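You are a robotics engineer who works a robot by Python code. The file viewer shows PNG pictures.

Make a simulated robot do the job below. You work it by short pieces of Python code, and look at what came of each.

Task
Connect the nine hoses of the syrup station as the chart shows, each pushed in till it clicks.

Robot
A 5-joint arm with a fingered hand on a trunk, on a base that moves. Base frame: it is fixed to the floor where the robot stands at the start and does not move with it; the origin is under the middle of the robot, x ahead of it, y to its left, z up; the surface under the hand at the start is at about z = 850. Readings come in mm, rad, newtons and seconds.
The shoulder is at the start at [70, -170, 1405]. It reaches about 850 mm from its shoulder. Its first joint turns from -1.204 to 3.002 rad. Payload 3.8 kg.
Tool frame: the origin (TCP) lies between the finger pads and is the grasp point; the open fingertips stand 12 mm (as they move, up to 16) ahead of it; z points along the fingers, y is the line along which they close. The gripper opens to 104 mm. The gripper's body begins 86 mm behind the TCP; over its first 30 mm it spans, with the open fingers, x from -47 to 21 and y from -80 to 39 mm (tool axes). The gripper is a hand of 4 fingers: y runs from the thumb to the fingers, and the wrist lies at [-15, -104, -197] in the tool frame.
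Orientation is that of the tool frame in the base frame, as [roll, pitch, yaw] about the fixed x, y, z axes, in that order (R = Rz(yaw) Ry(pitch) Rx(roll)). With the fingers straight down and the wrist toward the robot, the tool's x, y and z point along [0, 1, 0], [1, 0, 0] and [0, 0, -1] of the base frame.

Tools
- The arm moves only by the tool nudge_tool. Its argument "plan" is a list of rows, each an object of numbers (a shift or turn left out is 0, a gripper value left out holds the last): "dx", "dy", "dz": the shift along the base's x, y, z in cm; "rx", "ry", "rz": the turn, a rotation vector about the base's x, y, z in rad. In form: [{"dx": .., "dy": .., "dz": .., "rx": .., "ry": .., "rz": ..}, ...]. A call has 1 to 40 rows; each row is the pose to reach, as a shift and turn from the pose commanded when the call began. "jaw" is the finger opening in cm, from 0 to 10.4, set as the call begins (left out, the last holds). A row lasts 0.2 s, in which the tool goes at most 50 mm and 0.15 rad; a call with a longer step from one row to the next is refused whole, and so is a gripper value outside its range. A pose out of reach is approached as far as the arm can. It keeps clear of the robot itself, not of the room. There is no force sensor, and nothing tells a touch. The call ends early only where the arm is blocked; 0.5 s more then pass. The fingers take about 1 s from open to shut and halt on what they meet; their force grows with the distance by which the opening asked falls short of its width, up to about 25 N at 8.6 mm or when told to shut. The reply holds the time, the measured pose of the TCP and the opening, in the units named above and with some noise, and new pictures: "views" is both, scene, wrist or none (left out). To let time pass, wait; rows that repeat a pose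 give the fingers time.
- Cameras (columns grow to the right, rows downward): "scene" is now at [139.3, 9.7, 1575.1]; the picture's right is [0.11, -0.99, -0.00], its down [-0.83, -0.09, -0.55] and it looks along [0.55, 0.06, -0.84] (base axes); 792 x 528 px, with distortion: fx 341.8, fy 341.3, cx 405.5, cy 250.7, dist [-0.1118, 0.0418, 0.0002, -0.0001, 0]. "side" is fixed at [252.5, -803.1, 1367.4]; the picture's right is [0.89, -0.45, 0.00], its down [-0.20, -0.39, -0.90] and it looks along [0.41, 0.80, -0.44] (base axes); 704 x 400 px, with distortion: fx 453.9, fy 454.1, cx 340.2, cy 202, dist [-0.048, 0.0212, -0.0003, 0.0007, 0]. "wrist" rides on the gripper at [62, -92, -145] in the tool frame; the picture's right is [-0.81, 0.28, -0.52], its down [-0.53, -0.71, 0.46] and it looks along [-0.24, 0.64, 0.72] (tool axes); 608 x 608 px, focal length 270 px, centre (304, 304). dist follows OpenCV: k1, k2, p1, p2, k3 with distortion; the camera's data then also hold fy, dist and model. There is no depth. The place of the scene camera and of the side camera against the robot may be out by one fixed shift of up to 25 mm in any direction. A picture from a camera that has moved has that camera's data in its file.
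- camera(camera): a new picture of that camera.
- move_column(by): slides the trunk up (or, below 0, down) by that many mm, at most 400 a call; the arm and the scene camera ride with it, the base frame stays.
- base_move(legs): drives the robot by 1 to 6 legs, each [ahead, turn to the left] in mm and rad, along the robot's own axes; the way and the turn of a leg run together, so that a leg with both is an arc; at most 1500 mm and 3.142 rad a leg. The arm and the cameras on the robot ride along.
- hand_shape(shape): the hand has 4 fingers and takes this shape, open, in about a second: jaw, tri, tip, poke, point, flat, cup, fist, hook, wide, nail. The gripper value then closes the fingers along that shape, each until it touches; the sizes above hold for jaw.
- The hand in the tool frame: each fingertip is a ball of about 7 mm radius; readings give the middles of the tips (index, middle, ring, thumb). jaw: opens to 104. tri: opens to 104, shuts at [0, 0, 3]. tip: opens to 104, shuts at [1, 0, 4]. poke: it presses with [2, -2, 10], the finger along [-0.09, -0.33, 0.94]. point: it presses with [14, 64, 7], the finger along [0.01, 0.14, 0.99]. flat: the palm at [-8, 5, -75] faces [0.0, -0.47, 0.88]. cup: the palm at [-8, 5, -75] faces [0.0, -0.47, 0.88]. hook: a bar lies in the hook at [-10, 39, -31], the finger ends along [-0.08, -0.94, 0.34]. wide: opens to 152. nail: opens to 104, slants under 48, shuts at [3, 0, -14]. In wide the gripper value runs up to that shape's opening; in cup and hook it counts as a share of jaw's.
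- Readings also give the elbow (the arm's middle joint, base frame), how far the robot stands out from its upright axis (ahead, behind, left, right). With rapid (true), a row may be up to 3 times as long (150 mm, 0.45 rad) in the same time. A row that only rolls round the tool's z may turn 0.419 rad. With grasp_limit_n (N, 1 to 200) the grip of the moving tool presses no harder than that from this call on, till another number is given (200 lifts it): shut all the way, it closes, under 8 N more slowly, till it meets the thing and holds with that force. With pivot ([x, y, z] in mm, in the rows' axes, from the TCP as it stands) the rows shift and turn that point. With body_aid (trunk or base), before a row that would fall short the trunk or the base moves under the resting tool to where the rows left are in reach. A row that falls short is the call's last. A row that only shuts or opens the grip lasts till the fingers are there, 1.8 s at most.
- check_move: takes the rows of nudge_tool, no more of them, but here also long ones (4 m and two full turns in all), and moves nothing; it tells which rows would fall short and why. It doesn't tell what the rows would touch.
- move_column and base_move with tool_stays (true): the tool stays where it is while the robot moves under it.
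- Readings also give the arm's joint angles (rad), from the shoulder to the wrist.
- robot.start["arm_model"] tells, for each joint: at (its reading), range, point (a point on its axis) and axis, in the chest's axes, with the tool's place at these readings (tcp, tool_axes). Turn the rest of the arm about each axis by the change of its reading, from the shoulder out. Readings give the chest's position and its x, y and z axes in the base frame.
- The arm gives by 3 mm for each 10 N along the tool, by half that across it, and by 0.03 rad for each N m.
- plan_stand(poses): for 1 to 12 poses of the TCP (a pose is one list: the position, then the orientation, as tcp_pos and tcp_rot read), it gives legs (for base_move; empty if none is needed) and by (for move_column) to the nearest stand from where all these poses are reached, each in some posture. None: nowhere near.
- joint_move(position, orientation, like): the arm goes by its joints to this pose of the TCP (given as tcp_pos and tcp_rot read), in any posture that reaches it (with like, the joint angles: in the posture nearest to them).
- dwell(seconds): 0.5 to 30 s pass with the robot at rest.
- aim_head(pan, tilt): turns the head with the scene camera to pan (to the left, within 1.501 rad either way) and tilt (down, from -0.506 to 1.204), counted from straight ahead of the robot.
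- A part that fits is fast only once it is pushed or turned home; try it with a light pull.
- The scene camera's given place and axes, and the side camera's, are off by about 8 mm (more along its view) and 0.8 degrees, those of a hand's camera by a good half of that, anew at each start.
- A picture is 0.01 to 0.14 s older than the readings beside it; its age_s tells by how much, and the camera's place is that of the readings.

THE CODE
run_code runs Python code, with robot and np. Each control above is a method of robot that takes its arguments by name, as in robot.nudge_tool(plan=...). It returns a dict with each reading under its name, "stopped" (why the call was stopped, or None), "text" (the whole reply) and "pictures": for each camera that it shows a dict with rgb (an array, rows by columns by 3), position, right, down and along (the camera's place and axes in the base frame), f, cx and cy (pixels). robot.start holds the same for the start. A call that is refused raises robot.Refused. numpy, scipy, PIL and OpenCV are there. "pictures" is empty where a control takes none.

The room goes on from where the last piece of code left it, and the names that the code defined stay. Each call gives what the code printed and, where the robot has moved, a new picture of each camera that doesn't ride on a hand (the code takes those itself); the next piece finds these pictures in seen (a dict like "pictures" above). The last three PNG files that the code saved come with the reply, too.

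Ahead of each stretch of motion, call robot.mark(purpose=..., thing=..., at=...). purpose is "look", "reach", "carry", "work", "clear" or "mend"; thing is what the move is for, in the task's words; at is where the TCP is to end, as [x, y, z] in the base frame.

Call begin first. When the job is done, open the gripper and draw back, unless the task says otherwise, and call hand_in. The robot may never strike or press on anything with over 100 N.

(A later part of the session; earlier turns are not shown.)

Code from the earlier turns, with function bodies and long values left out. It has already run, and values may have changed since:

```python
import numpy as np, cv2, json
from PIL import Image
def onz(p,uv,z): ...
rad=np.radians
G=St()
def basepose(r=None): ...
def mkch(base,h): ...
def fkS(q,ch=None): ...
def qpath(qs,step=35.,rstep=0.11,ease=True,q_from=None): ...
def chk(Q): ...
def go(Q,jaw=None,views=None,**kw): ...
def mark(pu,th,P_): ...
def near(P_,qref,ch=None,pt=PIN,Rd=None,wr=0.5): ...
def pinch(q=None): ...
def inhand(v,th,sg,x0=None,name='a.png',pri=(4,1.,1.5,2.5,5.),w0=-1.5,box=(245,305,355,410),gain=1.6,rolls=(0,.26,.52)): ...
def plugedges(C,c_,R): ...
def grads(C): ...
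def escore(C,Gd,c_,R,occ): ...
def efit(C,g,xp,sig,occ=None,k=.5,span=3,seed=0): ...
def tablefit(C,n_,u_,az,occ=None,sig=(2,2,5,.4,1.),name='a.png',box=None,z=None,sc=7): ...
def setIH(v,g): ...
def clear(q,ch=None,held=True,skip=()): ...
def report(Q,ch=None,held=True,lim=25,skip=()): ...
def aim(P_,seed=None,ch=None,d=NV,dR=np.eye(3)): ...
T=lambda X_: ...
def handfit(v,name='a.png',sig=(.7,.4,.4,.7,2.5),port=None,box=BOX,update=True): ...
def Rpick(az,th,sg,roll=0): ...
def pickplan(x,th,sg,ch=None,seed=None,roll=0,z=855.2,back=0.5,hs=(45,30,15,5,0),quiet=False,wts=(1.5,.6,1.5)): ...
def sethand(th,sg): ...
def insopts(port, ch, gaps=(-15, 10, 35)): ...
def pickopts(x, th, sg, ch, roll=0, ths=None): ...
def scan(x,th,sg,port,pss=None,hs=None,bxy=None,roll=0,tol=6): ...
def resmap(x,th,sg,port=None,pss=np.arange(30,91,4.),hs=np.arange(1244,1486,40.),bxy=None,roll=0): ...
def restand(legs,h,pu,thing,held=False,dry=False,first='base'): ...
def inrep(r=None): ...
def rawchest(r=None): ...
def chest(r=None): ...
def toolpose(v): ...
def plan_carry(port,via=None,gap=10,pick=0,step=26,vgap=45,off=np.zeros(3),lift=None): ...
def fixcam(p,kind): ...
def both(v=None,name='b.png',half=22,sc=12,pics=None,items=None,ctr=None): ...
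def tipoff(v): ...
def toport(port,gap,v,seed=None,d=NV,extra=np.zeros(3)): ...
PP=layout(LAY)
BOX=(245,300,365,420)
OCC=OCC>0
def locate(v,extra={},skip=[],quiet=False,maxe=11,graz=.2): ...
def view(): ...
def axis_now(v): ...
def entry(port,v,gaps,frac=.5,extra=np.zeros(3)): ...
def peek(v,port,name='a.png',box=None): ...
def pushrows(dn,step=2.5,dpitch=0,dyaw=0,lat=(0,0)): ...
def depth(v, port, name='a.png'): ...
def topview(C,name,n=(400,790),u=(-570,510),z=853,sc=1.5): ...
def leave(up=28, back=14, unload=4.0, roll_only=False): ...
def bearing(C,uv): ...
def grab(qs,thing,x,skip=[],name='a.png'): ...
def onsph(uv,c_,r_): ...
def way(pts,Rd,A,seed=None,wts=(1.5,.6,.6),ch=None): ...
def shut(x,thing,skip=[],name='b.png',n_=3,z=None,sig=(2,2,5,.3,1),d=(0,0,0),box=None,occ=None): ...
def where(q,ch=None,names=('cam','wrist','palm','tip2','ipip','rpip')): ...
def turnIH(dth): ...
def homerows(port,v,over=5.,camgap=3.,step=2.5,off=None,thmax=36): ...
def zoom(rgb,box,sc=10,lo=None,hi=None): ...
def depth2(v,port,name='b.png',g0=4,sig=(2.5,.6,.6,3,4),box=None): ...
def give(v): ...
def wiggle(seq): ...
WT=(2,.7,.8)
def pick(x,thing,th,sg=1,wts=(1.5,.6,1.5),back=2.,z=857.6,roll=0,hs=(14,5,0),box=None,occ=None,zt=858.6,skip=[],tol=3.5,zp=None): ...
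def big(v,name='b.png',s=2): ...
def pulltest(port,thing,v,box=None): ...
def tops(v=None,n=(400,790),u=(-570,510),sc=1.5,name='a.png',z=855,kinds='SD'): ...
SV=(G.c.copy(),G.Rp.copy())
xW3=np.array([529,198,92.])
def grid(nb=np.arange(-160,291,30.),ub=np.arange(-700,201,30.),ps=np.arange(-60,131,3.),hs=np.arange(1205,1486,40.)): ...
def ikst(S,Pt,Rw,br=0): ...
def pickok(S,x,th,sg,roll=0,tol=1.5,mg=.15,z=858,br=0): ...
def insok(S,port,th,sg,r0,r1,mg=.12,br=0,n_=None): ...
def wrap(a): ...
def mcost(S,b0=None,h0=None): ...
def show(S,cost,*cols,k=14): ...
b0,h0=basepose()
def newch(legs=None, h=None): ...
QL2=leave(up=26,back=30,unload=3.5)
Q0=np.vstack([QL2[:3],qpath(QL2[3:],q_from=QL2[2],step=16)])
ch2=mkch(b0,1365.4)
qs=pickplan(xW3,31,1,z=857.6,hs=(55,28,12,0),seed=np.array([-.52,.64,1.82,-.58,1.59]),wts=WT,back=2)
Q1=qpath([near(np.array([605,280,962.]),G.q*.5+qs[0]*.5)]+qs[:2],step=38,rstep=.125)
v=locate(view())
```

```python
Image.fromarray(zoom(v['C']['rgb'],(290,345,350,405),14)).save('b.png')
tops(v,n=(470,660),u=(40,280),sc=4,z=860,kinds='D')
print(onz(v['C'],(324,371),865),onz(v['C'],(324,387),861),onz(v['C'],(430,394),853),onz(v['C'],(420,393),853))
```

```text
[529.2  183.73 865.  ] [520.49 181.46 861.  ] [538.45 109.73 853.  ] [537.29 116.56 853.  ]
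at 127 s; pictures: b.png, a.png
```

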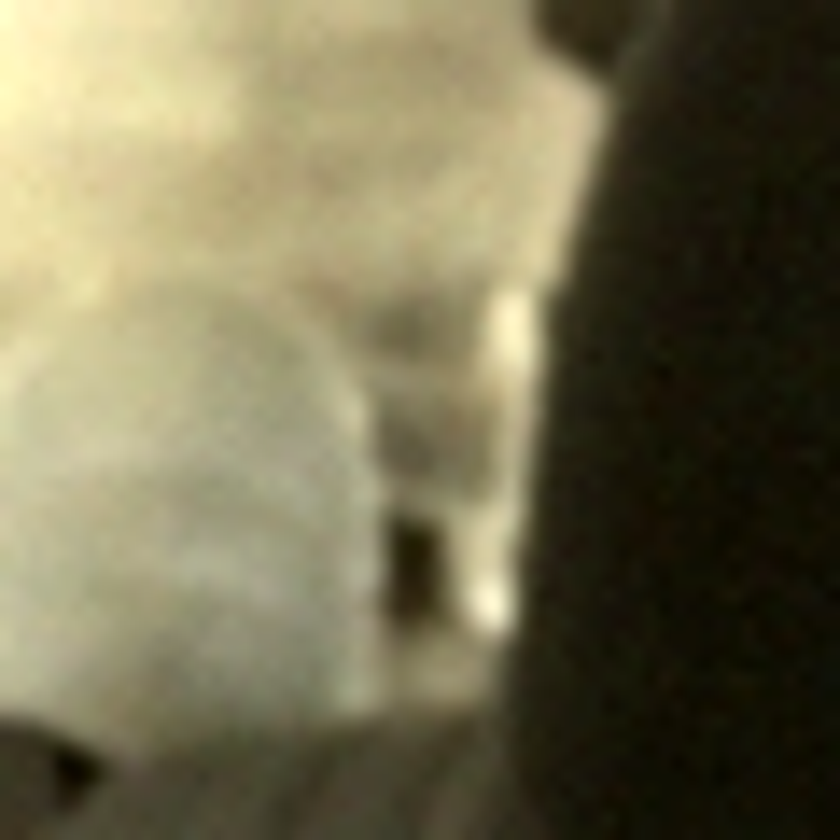

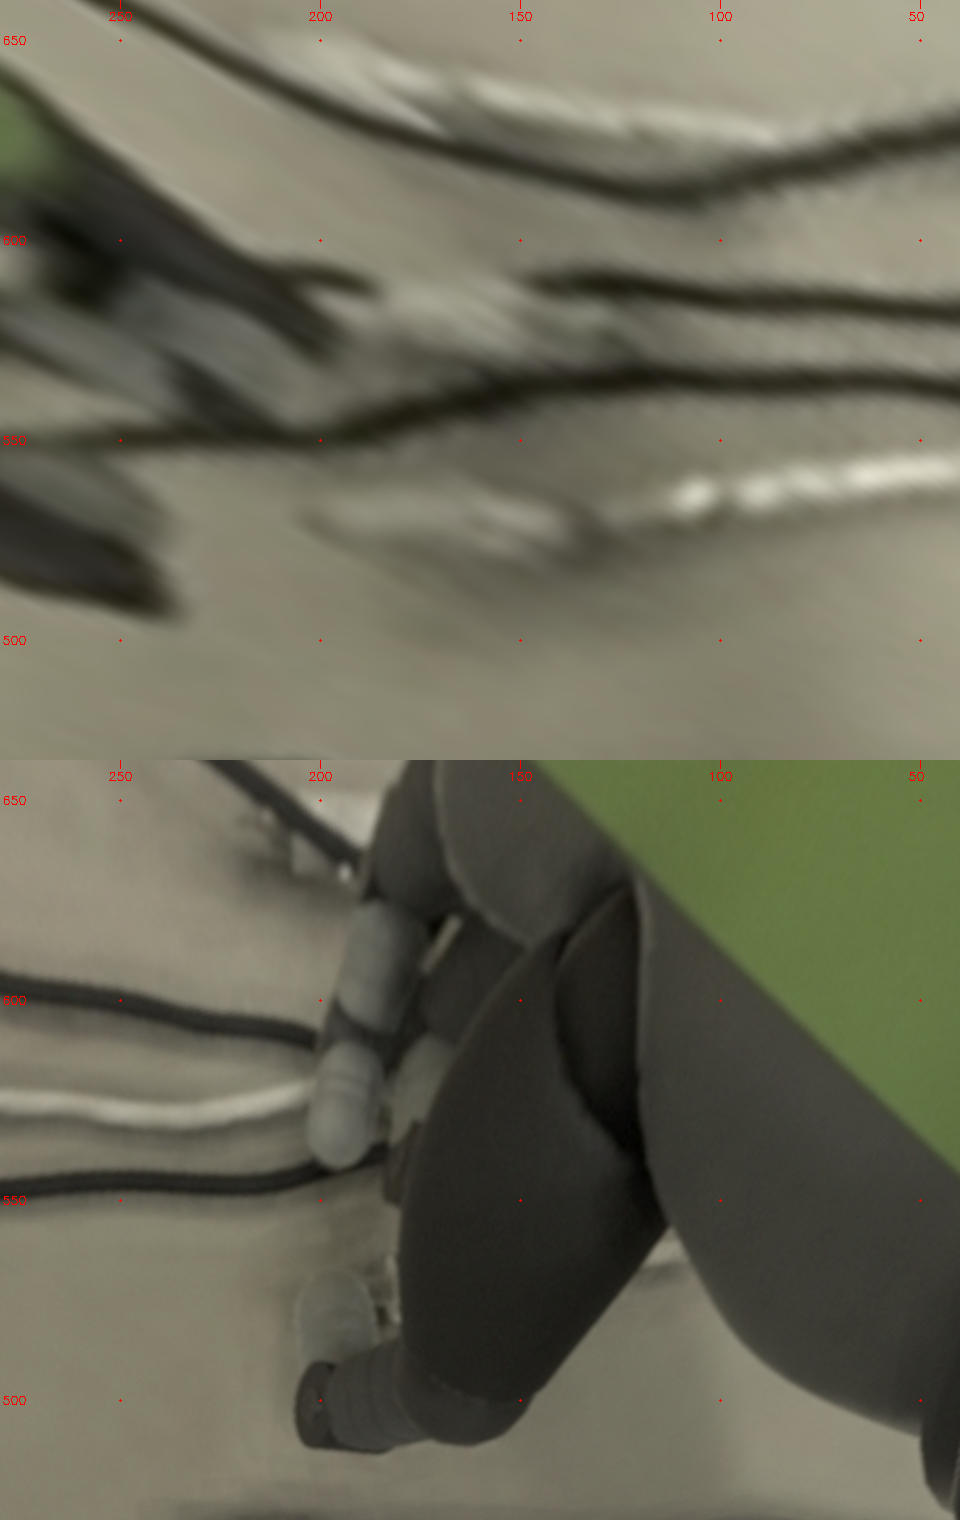

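```python
xW3=np.array([529,169,95.])
qs=pickplan(xW3,31,1,z=857.6,hs=(19,0),wts=WT,back=2)
Q1=qpath(qs[:1],step=14);mark('reach','white hose plug',fkS(qs[-1])[0]);r=go(Q1,views='wrist');v=locate(view())
x,g=tablefit(v['C'],*xW3[:3],OCC,box=(240,320,350,410),name='a.png',sig=(1.5,1.5,4,.4,1))
```

```text
pick q [-0.69  0.88  1.81 -0.46  1.76] err roll,pitch,yaw [ 2.6 -4.4  5.7] 0.39
t 128.5 stop None pinch [527.9 166.6 879. ] err [-1.4 -0.5  2.4] [-0.03  0.17  0.15] gap 25.4 dq [-0.008  0.012  0.011 -0.008  0.011] base [ 10.7 178.1] 50.01 1364.4
rings ['2in', '3in', '3out', '4in', '4out'] maxres 0.03 d [ 1.   0.3 -0.3 -0.6  0.5 -0. ] pinch [529.1 167.6 878. ] off [-0.2  0.5  1.4]
table fit [530.8 168.9  96.1 858.2   0.4   0.3] 174.5
at 129 s; pictures: scene, side, a.png
```

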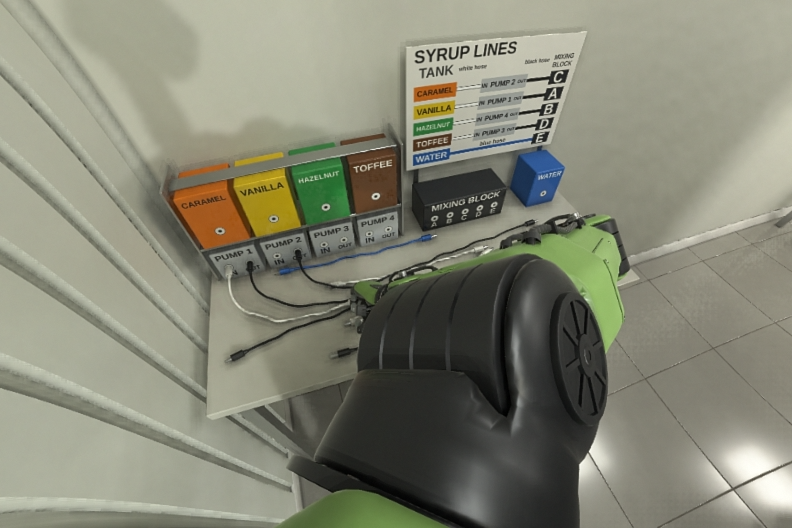

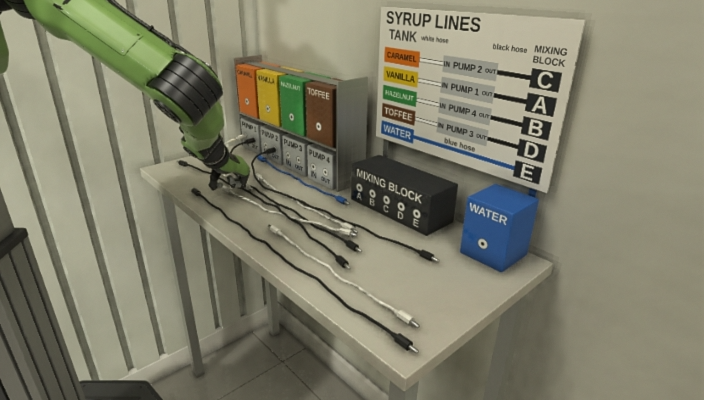

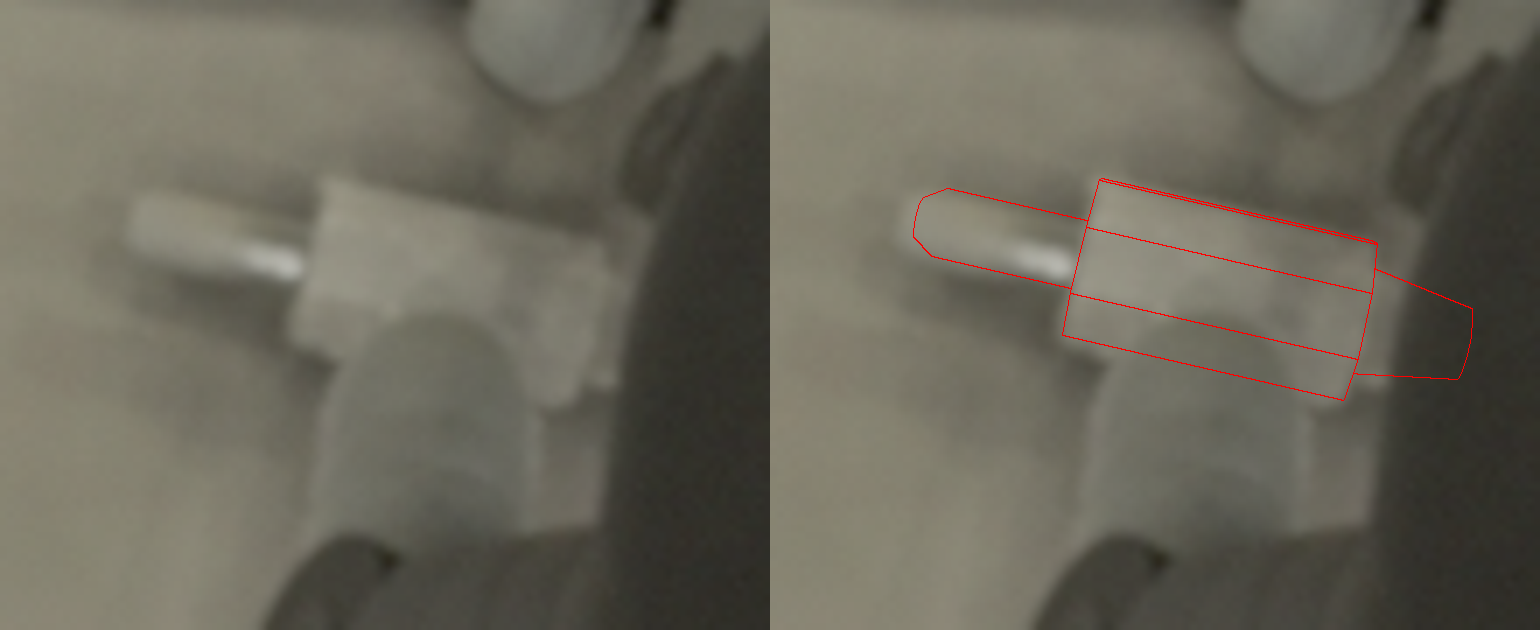

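```python
x,g,v=pick(np.array([530.5,169,96.]),'white hose plug',32.5,wts=(2.2,1.0,.75),hs=(8,0),z=857.2)
```

```text
pick q [-0.7   0.89  1.75 -0.31  1.78] err roll,pitch,yaw [ 2.  -1.9  7.5] 0.46
t 129.9 stop None pinch [531.6 168.5 859. ] err [0.7 1.2 2. ] [-0.14 -0.14  0.15] gap 25.4 dq [-0.001  0.007  0.008 -0.007  0.003] base [ 10.7 178.1] 50.01 1364.4
rings ['2in', '3in', '3out', '4in', '4out'] maxres 0.03 d [ 0.4  0.2 -0.3  0.2  0.4 -0.4] pinch [532.1 168.5 859. ] off [1.2 1.2 2. ]
table fit [531.6 167.8  92.7 858.3  -0.7   0.2] 240.2
tips z [np.float64(857.9), np.float64(859.7)] pinch-plug (fwd,left,up) [ 0.7 -0.6  0.6]
t 131.3 stop None pinch [531.2 168.5 860. ] err [0.5 4.  3.4] [ 0.08 -0.31  0.43] gap 19.0 dq [ 0.002  0.006  0.008 -0.005 -0.002] base [ 10.7 178.1] 50.01 1364.4
rings ['2in', '3in', '3out', '4in', '4out'] maxres 0.05 d [ 1.4 -0.4 -0.3 -0.4  0.6 -1.2] pinch [533.2 168.2 858.9] off [2.5 3.6 2.3]
tips [array([549.5, 169.6, 859.4]), array([520.1, 165.2, 860.6])] [[2.9, 15.0, -15.4], [-8.7, -4.5, -51.4], [-24.6, -7.5, -58.6], [2.6, -14.7, -16.1]]
table fit [534.2 170.   89.6 858.1   0.7   0. ] 196.4
plug centre vs tips (fwd,left,up) [ 2.6  0.1 -1.9] yaw -8.9 theta 29.6 tip dist 29.7
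at 132 s; pictures: scene, side, a.png, b.png
```

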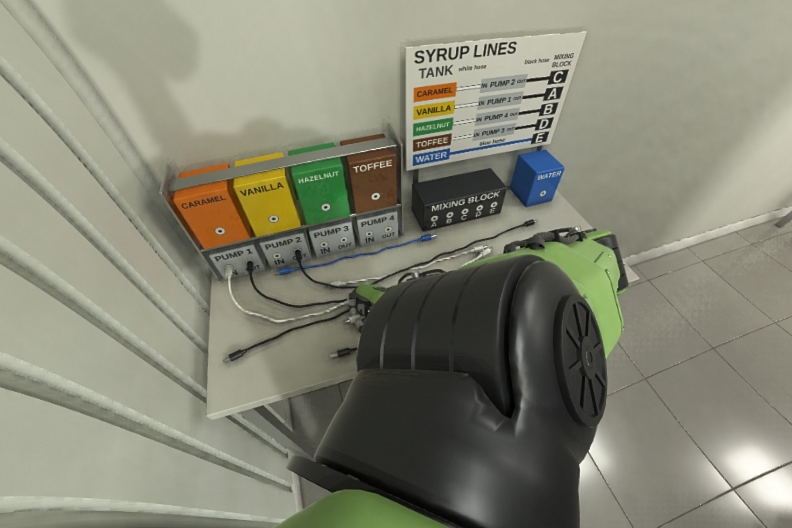

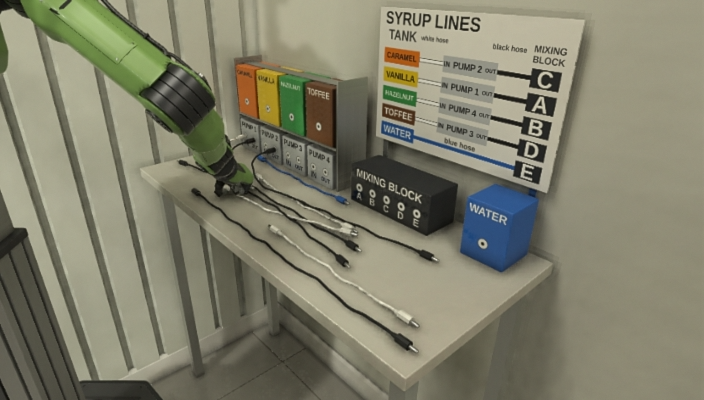

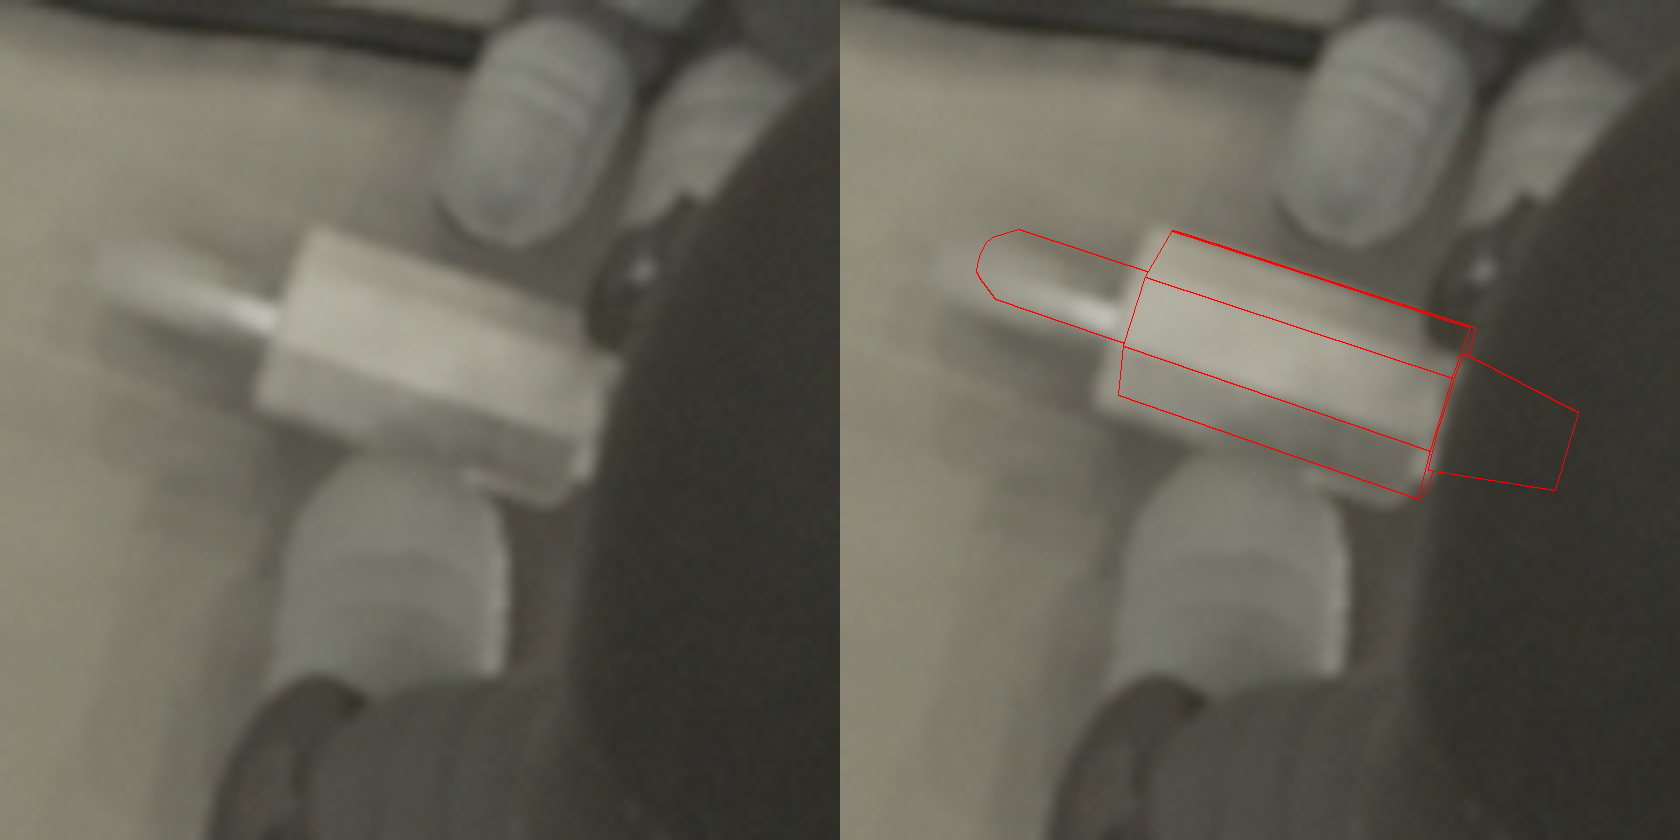

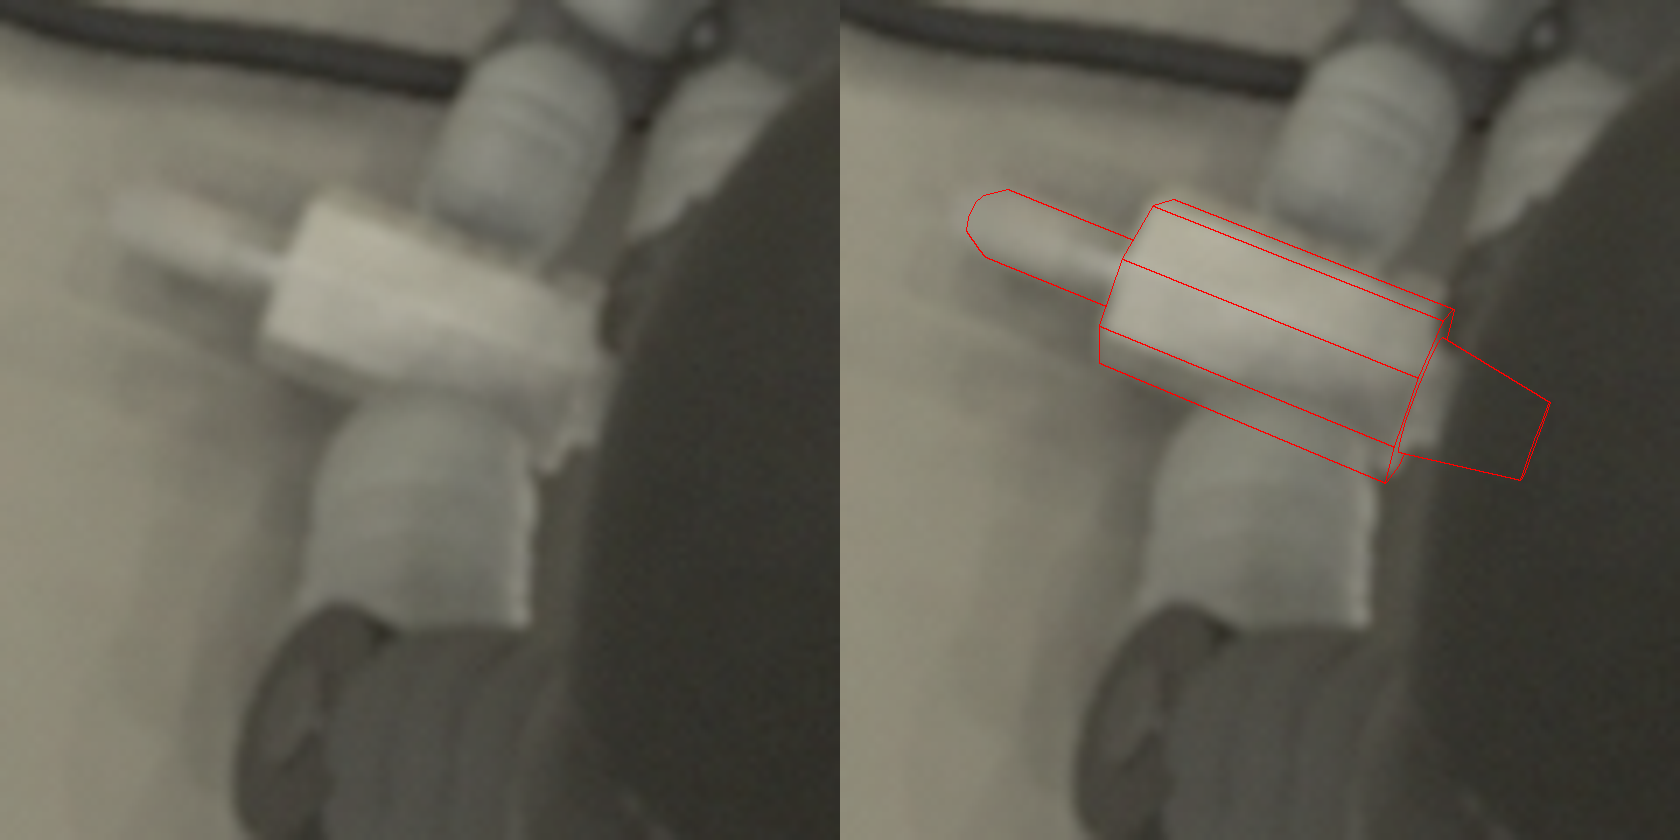

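```python
PORT='2in'
P0=pinch(G.q);ch3=mkch([b0[0],b0[1],rad(74)],1364.4)
q1=near(P0+[1,2.5,2.5],G.q,wr=2);q2=near(P0+[2,3,9],q1,wr=2);q3=near(P0+[3,3,22],q2,wr=1)
mark('carry','white hose plug to PUMP 2 IN',PP[PORT]-[30,0,0]);r=go([q1,q1,q2,q3],grasp_limit_n=14,views='wrist');v=locate(view())
handfit(v,sig=(1,.8,.8,4,2.5),box=BOX);inrep();big(v)
```

```text
t 133.3 stop None pinch [533.6 168.6 879.1] err [-0.1  1.   0.6] [-0.03  0.03 -0.05] gap 11.9 dq [-0.004  0.006  0.009 -0.007  0.007] base [ 10.7 178.1] 50.01 1364.4
rings ['2in', '3in', '3out', '4in', '4out'] maxres 0.07 d [ 0.4 -0.3 -0.9 -0.4  0.9 -2.1] pinch [534.7 168.8 878.8] off [1.  1.3 0.2]
in hand change [ 0.5 -1.4  1.9  7.6  3.2  0.2] 194 tip moved [0.2 2.6 3.6]
plug centre vs tips (fwd,left,up) [ 2.7 -1.   0.7] yaw -8.4 theta 25.8 tip dist 24.7
at 134 s; pictures: scene, side, a.png, b.png
```

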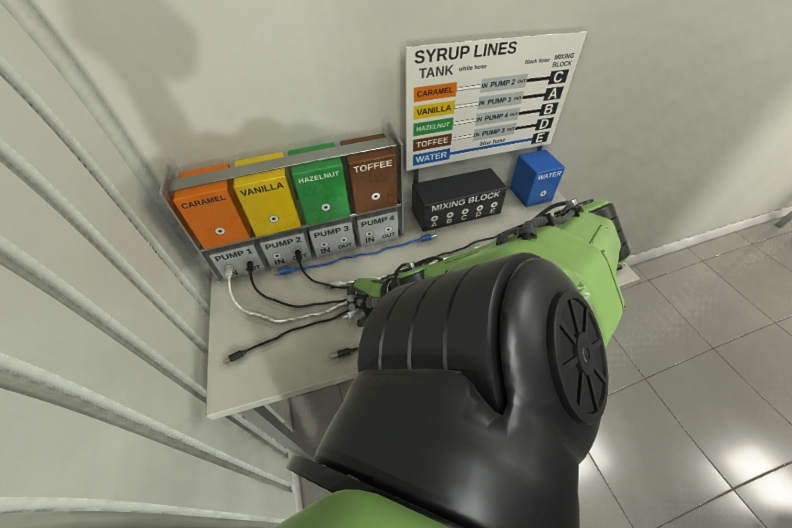

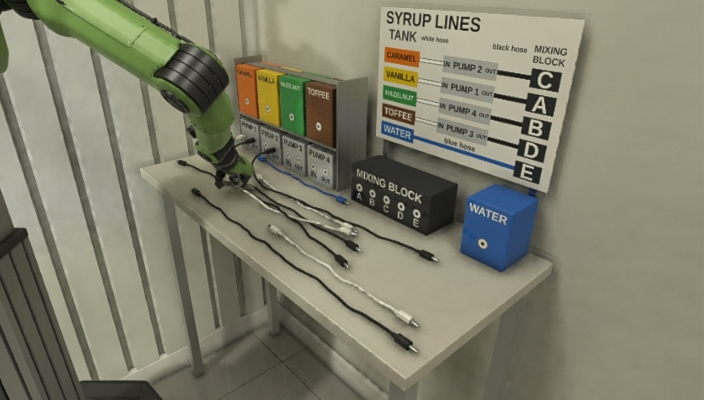

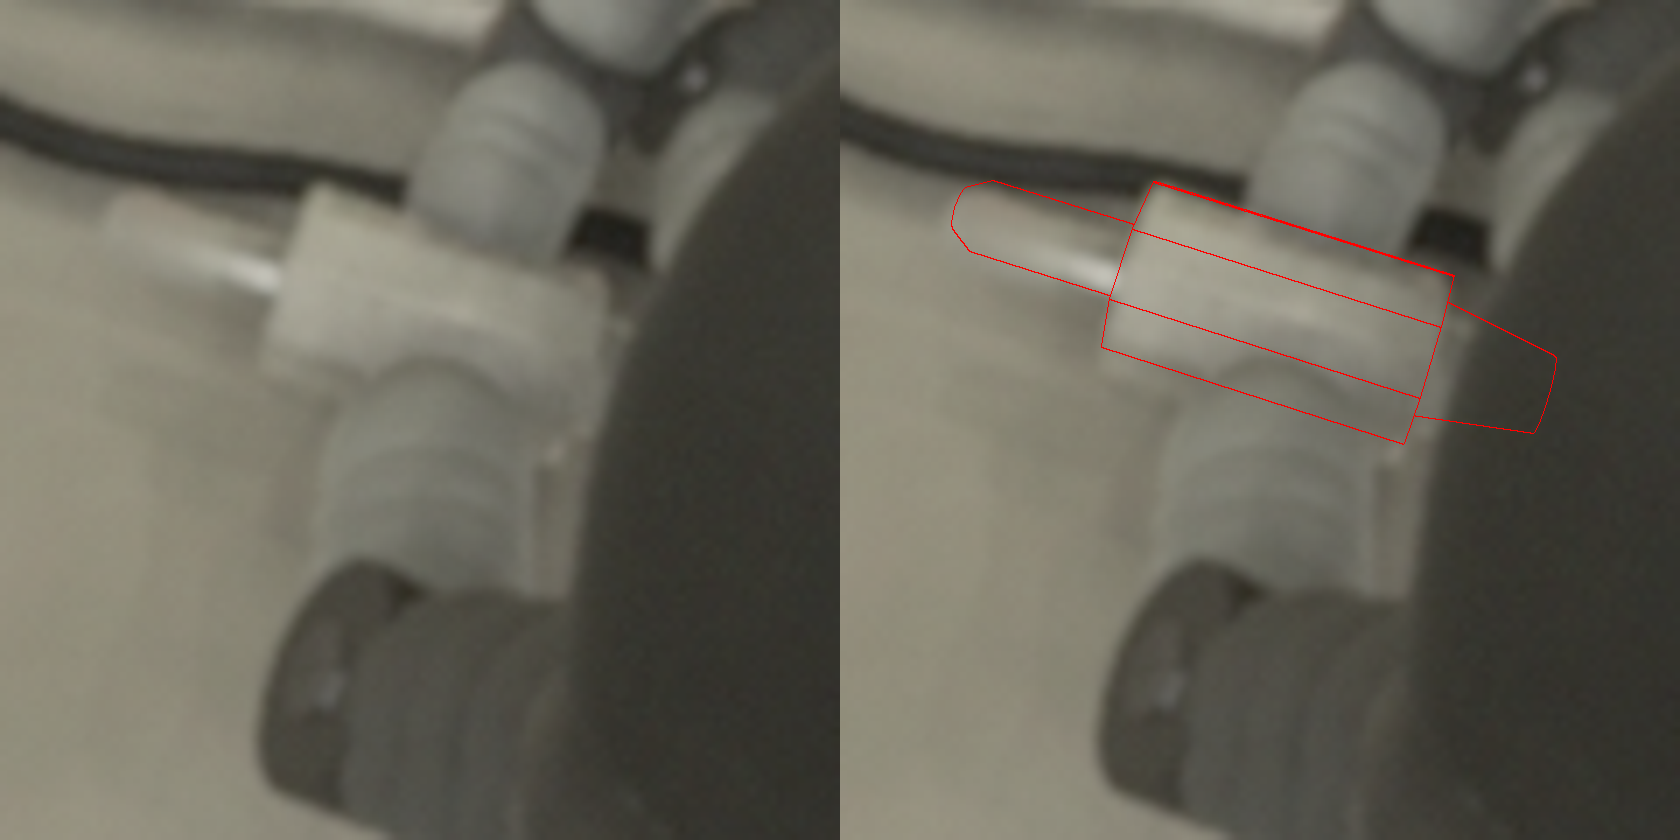

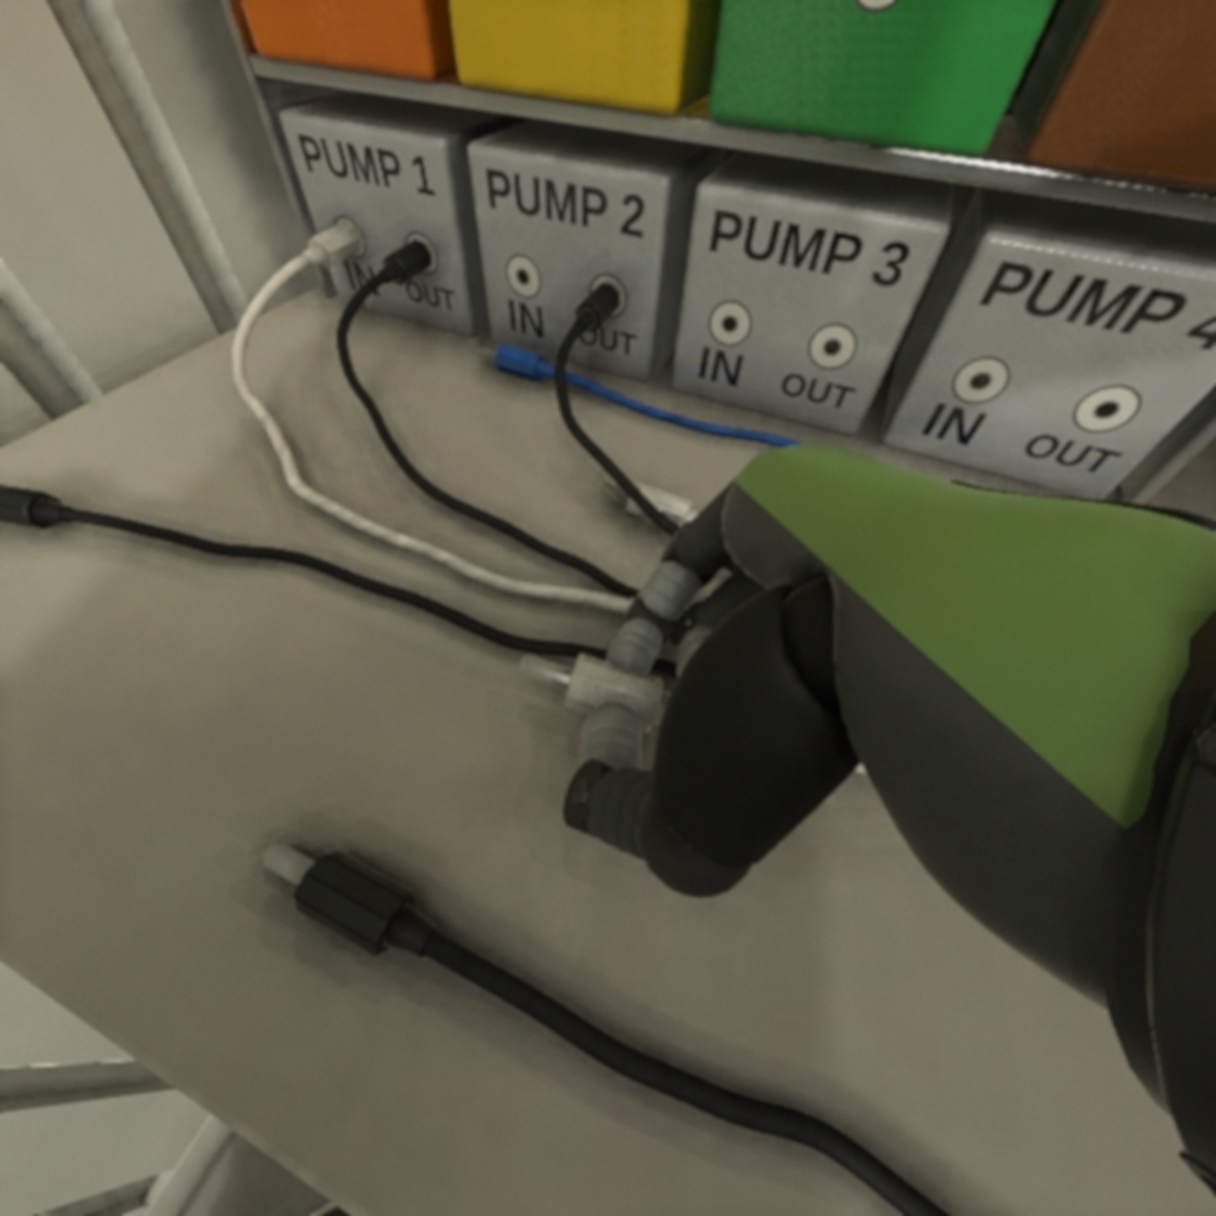

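```python
for ps_ in (68,71,74,77,80):
    ch_=mkch([b0[0],b0[1],rad(ps_)],1364.4);o=insopts(PORT,ch_)
    for ro,q in o:
        print(ps_,ro,q.round(2));report([aim(PP[PORT]+[15.3,0,0],q,ch_)[0]],ch_,lim=12)
print(G.q,G.ax)
```

```text
68 [8, 7, 6] [ 0.35  0.68  0.97 -1.58  2.61]
clear rack/ntip:-16@0 2out/imid:3@0 rack/cam:4@0 rack/plug:5@0 2out/mpip:6@0 rack/itip:7@0 2out/ipip:7@0 rack/tip2:8@0 rack/ttip:9@0 rack/idip:10@0 2out/rpip:10@0 2out/idip:11@0 | margin 0.4
71 [4, 3, 2] [ 0.32  0.71  0.94 -1.61  2.62]
clear rack/ntip:-16@0 rack/cam:4@0 rack/plug:5@0 2out/imid:5@0 rack/itip:7@0 2out/mpip:7@0 rack/tip2:8@0 rack/ttip:9@0 rack/idip:10@0 2out/ipip:10@0 2out/rpip:10@0 2out/idip:11@0 | margin 0.39
74 [0, -1, -2] [ 0.3   0.74  0.89 -1.62  2.62]
clear rack/ntip:-16@0 rack/cam:4@0 rack/plug:5@0 rack/itip:7@0 2out/imid:7@0 rack/tip2:8@0 2out/mpip:8@0 rack/ttip:9@0 rack/idip:10@0 2out/idip:11@0 2out/rpip:11@0 | margin 0.38
77 [-4, -6, -7] [ 0.27  0.77  0.84 -1.63  2.63]
clear rack/ntip:-16@0 rack/cam:4@0 rack/plug:5@0 rack/itip:7@0 rack/tip2:8@0 rack/ttip:9@0 rack/idip:10@0 2out/imid:10@0 2out/mpip:10@0 2out/idip:12@0 2out/rpip:12@0 | margin 0.37
77 [84, 75, 69] [-0.65  1.08  1.07  0.27 -1.96]
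clear rack/ntip:-16@0 table/ipip:-3@0 2out/imcp:2@0 table/imid:4@0 rack/cam:4@0 rack/plug:5@0 table/mpip:6@0 rack/itip:7@0 2out/palm:7@0 table/rpip:8@0 rack/tip2:8@0 rack/ttip:9@0 | margin 0.51
80 [-8, -10, -11] [ 0.25  0.79  0.78 -1.64  2.63]
clear rack/ntip:-16@0 rack/cam:4@0 rack/plug:5@0 rack/itip:7@0 rack/tip2:8@0 rack/ttip:9@0 rack/idip:10@0 2out/mpip:11@0 | margin 0.37
[-0.76  1.01  1.81 -0.34  1.9 ] [0.9  0.01 0.44]
at 134 s; pictures: none, as the robot has not moved
```

```python
ch3=mkch([b0[0],b0[1],rad(77)],1364.4);qi=insopts(PORT,ch3)[0][1];qpre=aim(PP[PORT]-[10,0,0],qi,ch3)[0]
qm=near(np.array([550,378,935.]),G.q*.62+qpre*.38,ch3);print(qm,pinch(qm),fkS(qm)[1]@G.ax,fkS(qm,ch3)[1]@G.ax)
Q1=qpath([near(pinch(G.q)+[6,-4,22],G.q*.8+qm*.2),qm],step=25,rstep=.12);print(len(Q1),chk(Q1));report(Q1)
restand([[0,rad(27)]],None,'carry','',held=True,dry=qm)
Q2=qpath([near(np.array([640,345,922.]),qm*.45+qpre*.55,ch3),near(PP[PORT]-[30,0,-5],qm*.08+qpre*.92,ch3,pt=G.tip),qpre],q_from=qm,step=26,rstep=.12);report(Q2,ch3)
for q in Q2: p_,R=fkS(q,ch3);print((p_+R@G.c).round(),(R@G.ax).round(2),round(np.degrees(np.arcsin(-R[2,1]))))
```

```text
[-0.67  1.05  2.06 -1.31  2.37] [581.99 111.48 935.  ] [ 0.62  0.78 -0.08] [ 0.2   0.98 -0.08]
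10 every row is in reach
clear  | margin 0.35
restand clear {} end [ 10.7 178.1] 77.0
clear rack/ntip:9@14 2out/idip:15@13 2out/imid:15@14 2out/mpip:15@14 1out/tip2:18@14 1out/tmid:20@14 2out/ipip:22@14 | margin 0.2
[559. 378. 936.] [ 0.24  0.97 -0.08] -4
[570. 375. 936.] [ 0.31  0.95 -0.06] -5
[585. 370. 936.] [ 0.41  0.91 -0.05] -5
[599. 364. 934.] [ 0.51  0.86 -0.03] -6
[610. 358. 932.] [ 0.6   0.8  -0.02] -6
[620. 352. 930.] [ 0.68  0.73 -0.  ] -7
[630. 347. 927.] [0.76 0.65 0.01] -7
[641. 344. 924.] [0.83 0.56 0.02] -7
[654. 342. 920.] [0.88 0.47 0.03] -6
[664. 337. 914.] [0.93 0.37 0.03] -6
[673. 330. 908.] [0.96 0.26 0.03] -6
[682. 323. 902.] [0.99 0.15 0.02] -7
[693. 316. 900.] [1.   0.05 0.01] -7
[704. 318. 897.] [1.   0.01 0.  ] -6
[711. 319. 895.] [1. 0. 0.] -6
at 134 s; pictures: scene, side
```

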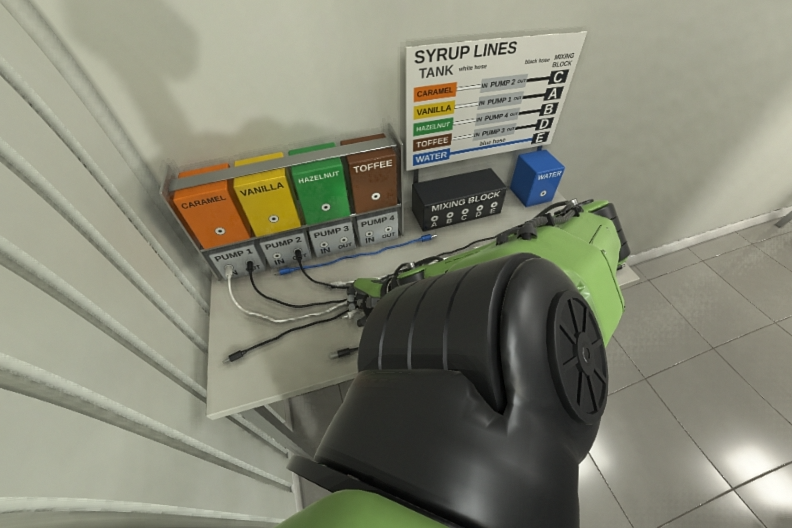

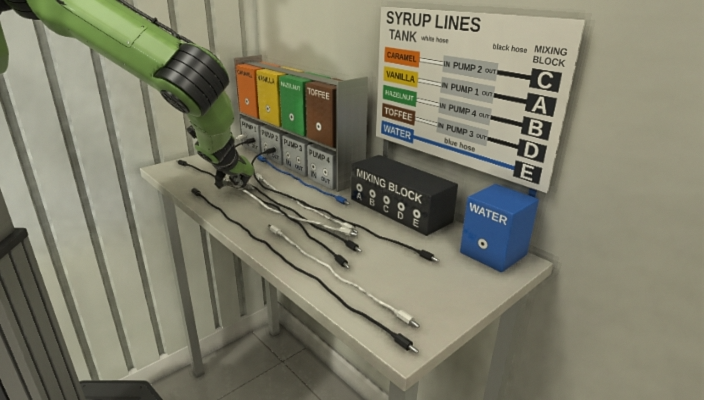

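```python
mark('carry','white hose plug to PUMP 2 IN',fkS(qm)[0]);go(Q1)
restand([[0,rad(27)]],None,'carry','white hose plug to PUMP 2 IN',held=True);newch(legs=True)
v=locate(view());big(v);handfit(v,sig=(1,.8,.8,4,2.5),box=BOX);inrep();print(give(v)[0])
```

```text
t 135.9 stop None pinch [578.8 111.3 936.1] err [-3.2 -0.2  1.1] [0.07 0.02 0.37] gap 11.9 dq [-0.008  0.008  0.01  -0.003  0.009] base [ 10.7 178.1] 50.01 1364.4
restand clear {} end [ 10.7 178.1] 77.0
t 138.2 stop None pinch [549.4 375.5 936.6] err [-33.2 265.4   1.6] [-0.04 -0.04 27.32] gap 11.7 dq [-0.008  0.01   0.01  -0.001  0.009] base [ 10.7 178.1] 50.01 1364.4
stand [ 12.1 177. ] 76.84 1364.4 raw [  12.1  177.  1364.2]
rings ['car', 'van', 'haz'] maxres 0.04 d [ 0.6 -0.4 -0.8  0.7  1.  -0.6] pinch [550.1 375.9 935.9] off [-1.9  0.5  0.9]
in hand change [-0.4  1.3 -0.6 -0.5  0.8  0.6] 143 tip moved [-0.4  1.  -0.2]
plug centre vs tips (fwd,left,up) [2.5 0.3 0. ] yaw -9.0 theta 25.1 tip dist 24.7
[[-2.6   0.15  1.62]
 [-1.72  0.23  2.13]
 [-2.42  1.69  1.93]]
at 138 s; pictures: scene, side, b.png, a.png
```

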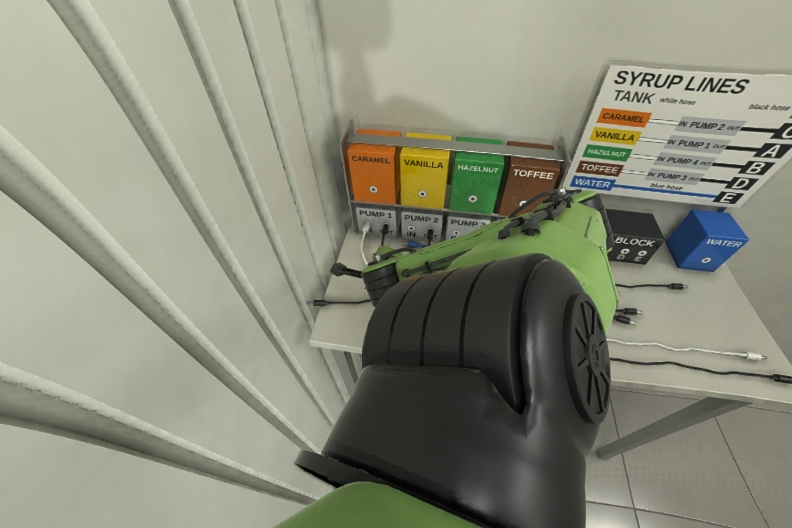

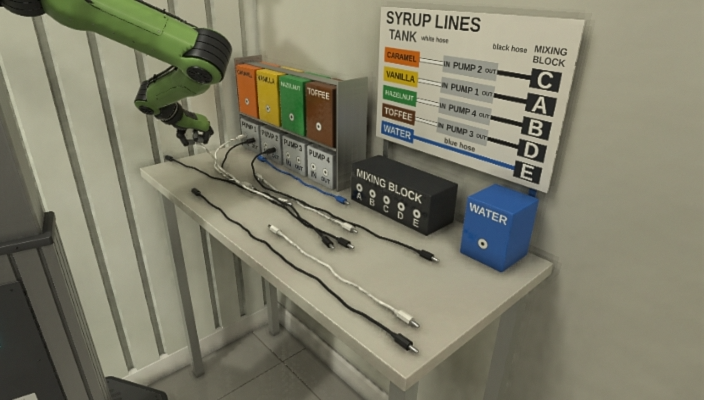

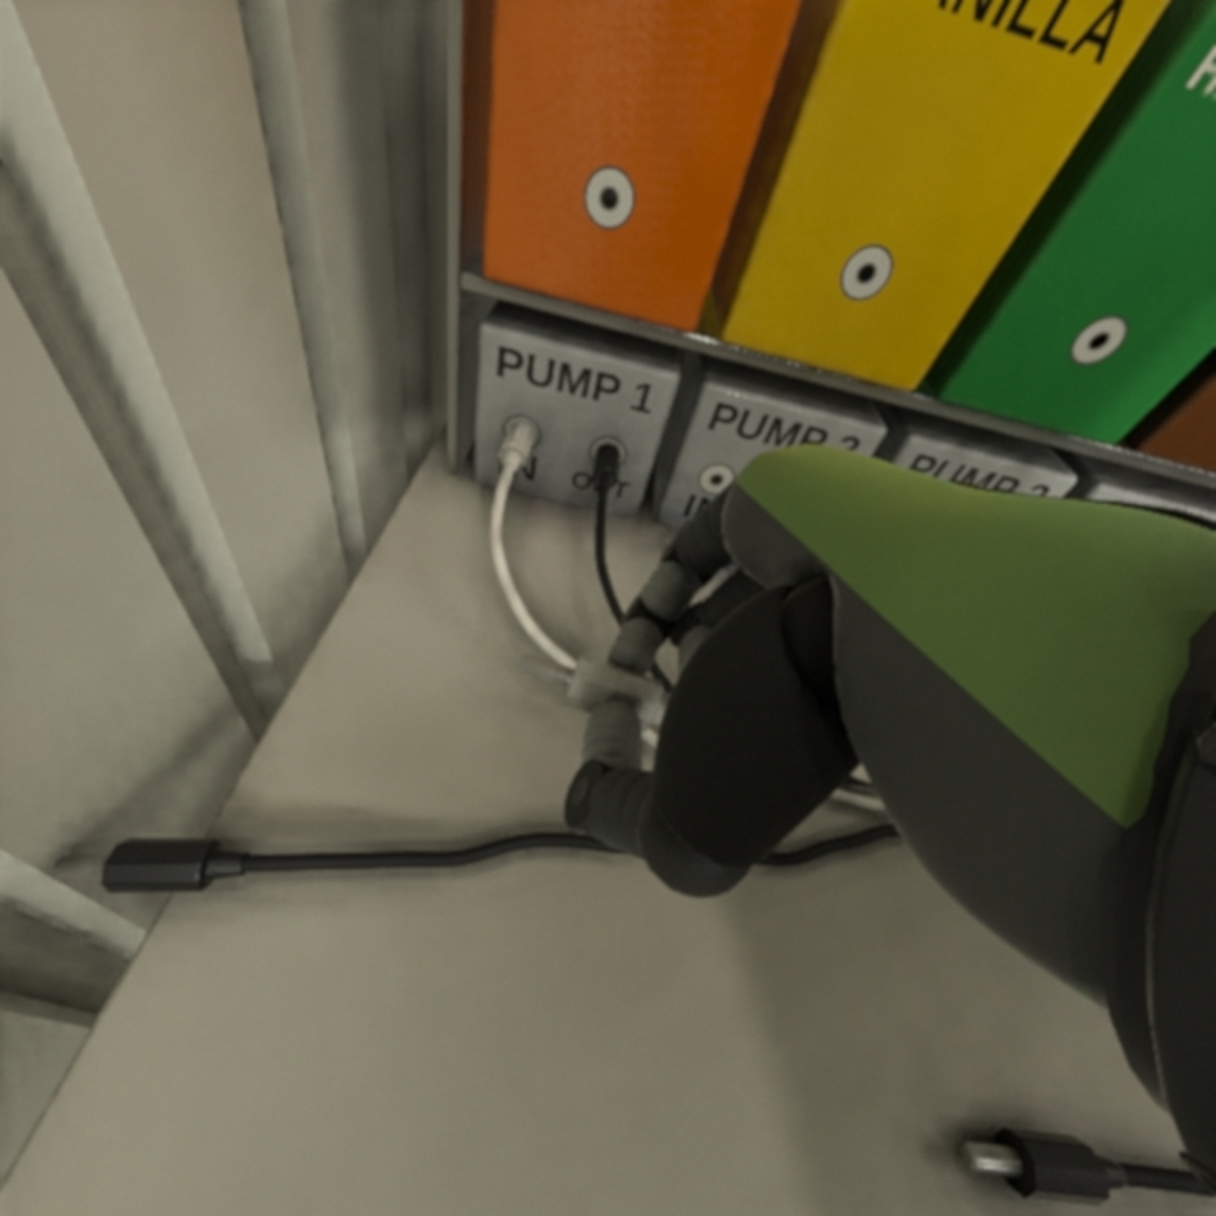

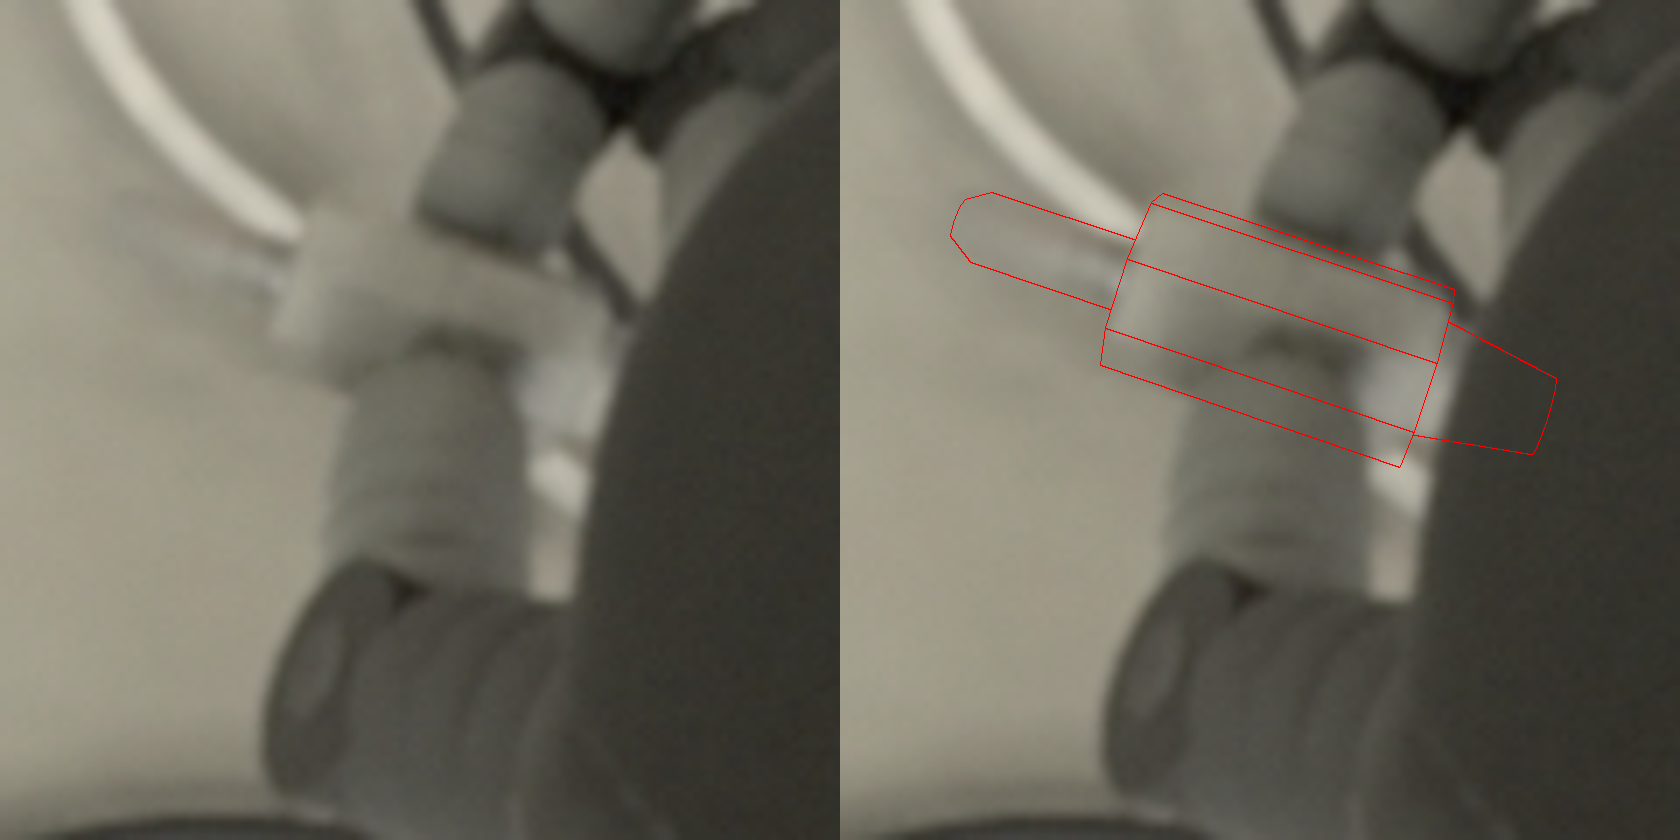

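```python
tops(v,n=(450,760),u=(-330,560),sc=2)
Image.fromarray(zoom(seen['side']['rgb'],(150,110,390,270),7)).save('b.png')
```

```text
at 138 s; pictures: a.png, b.png
```

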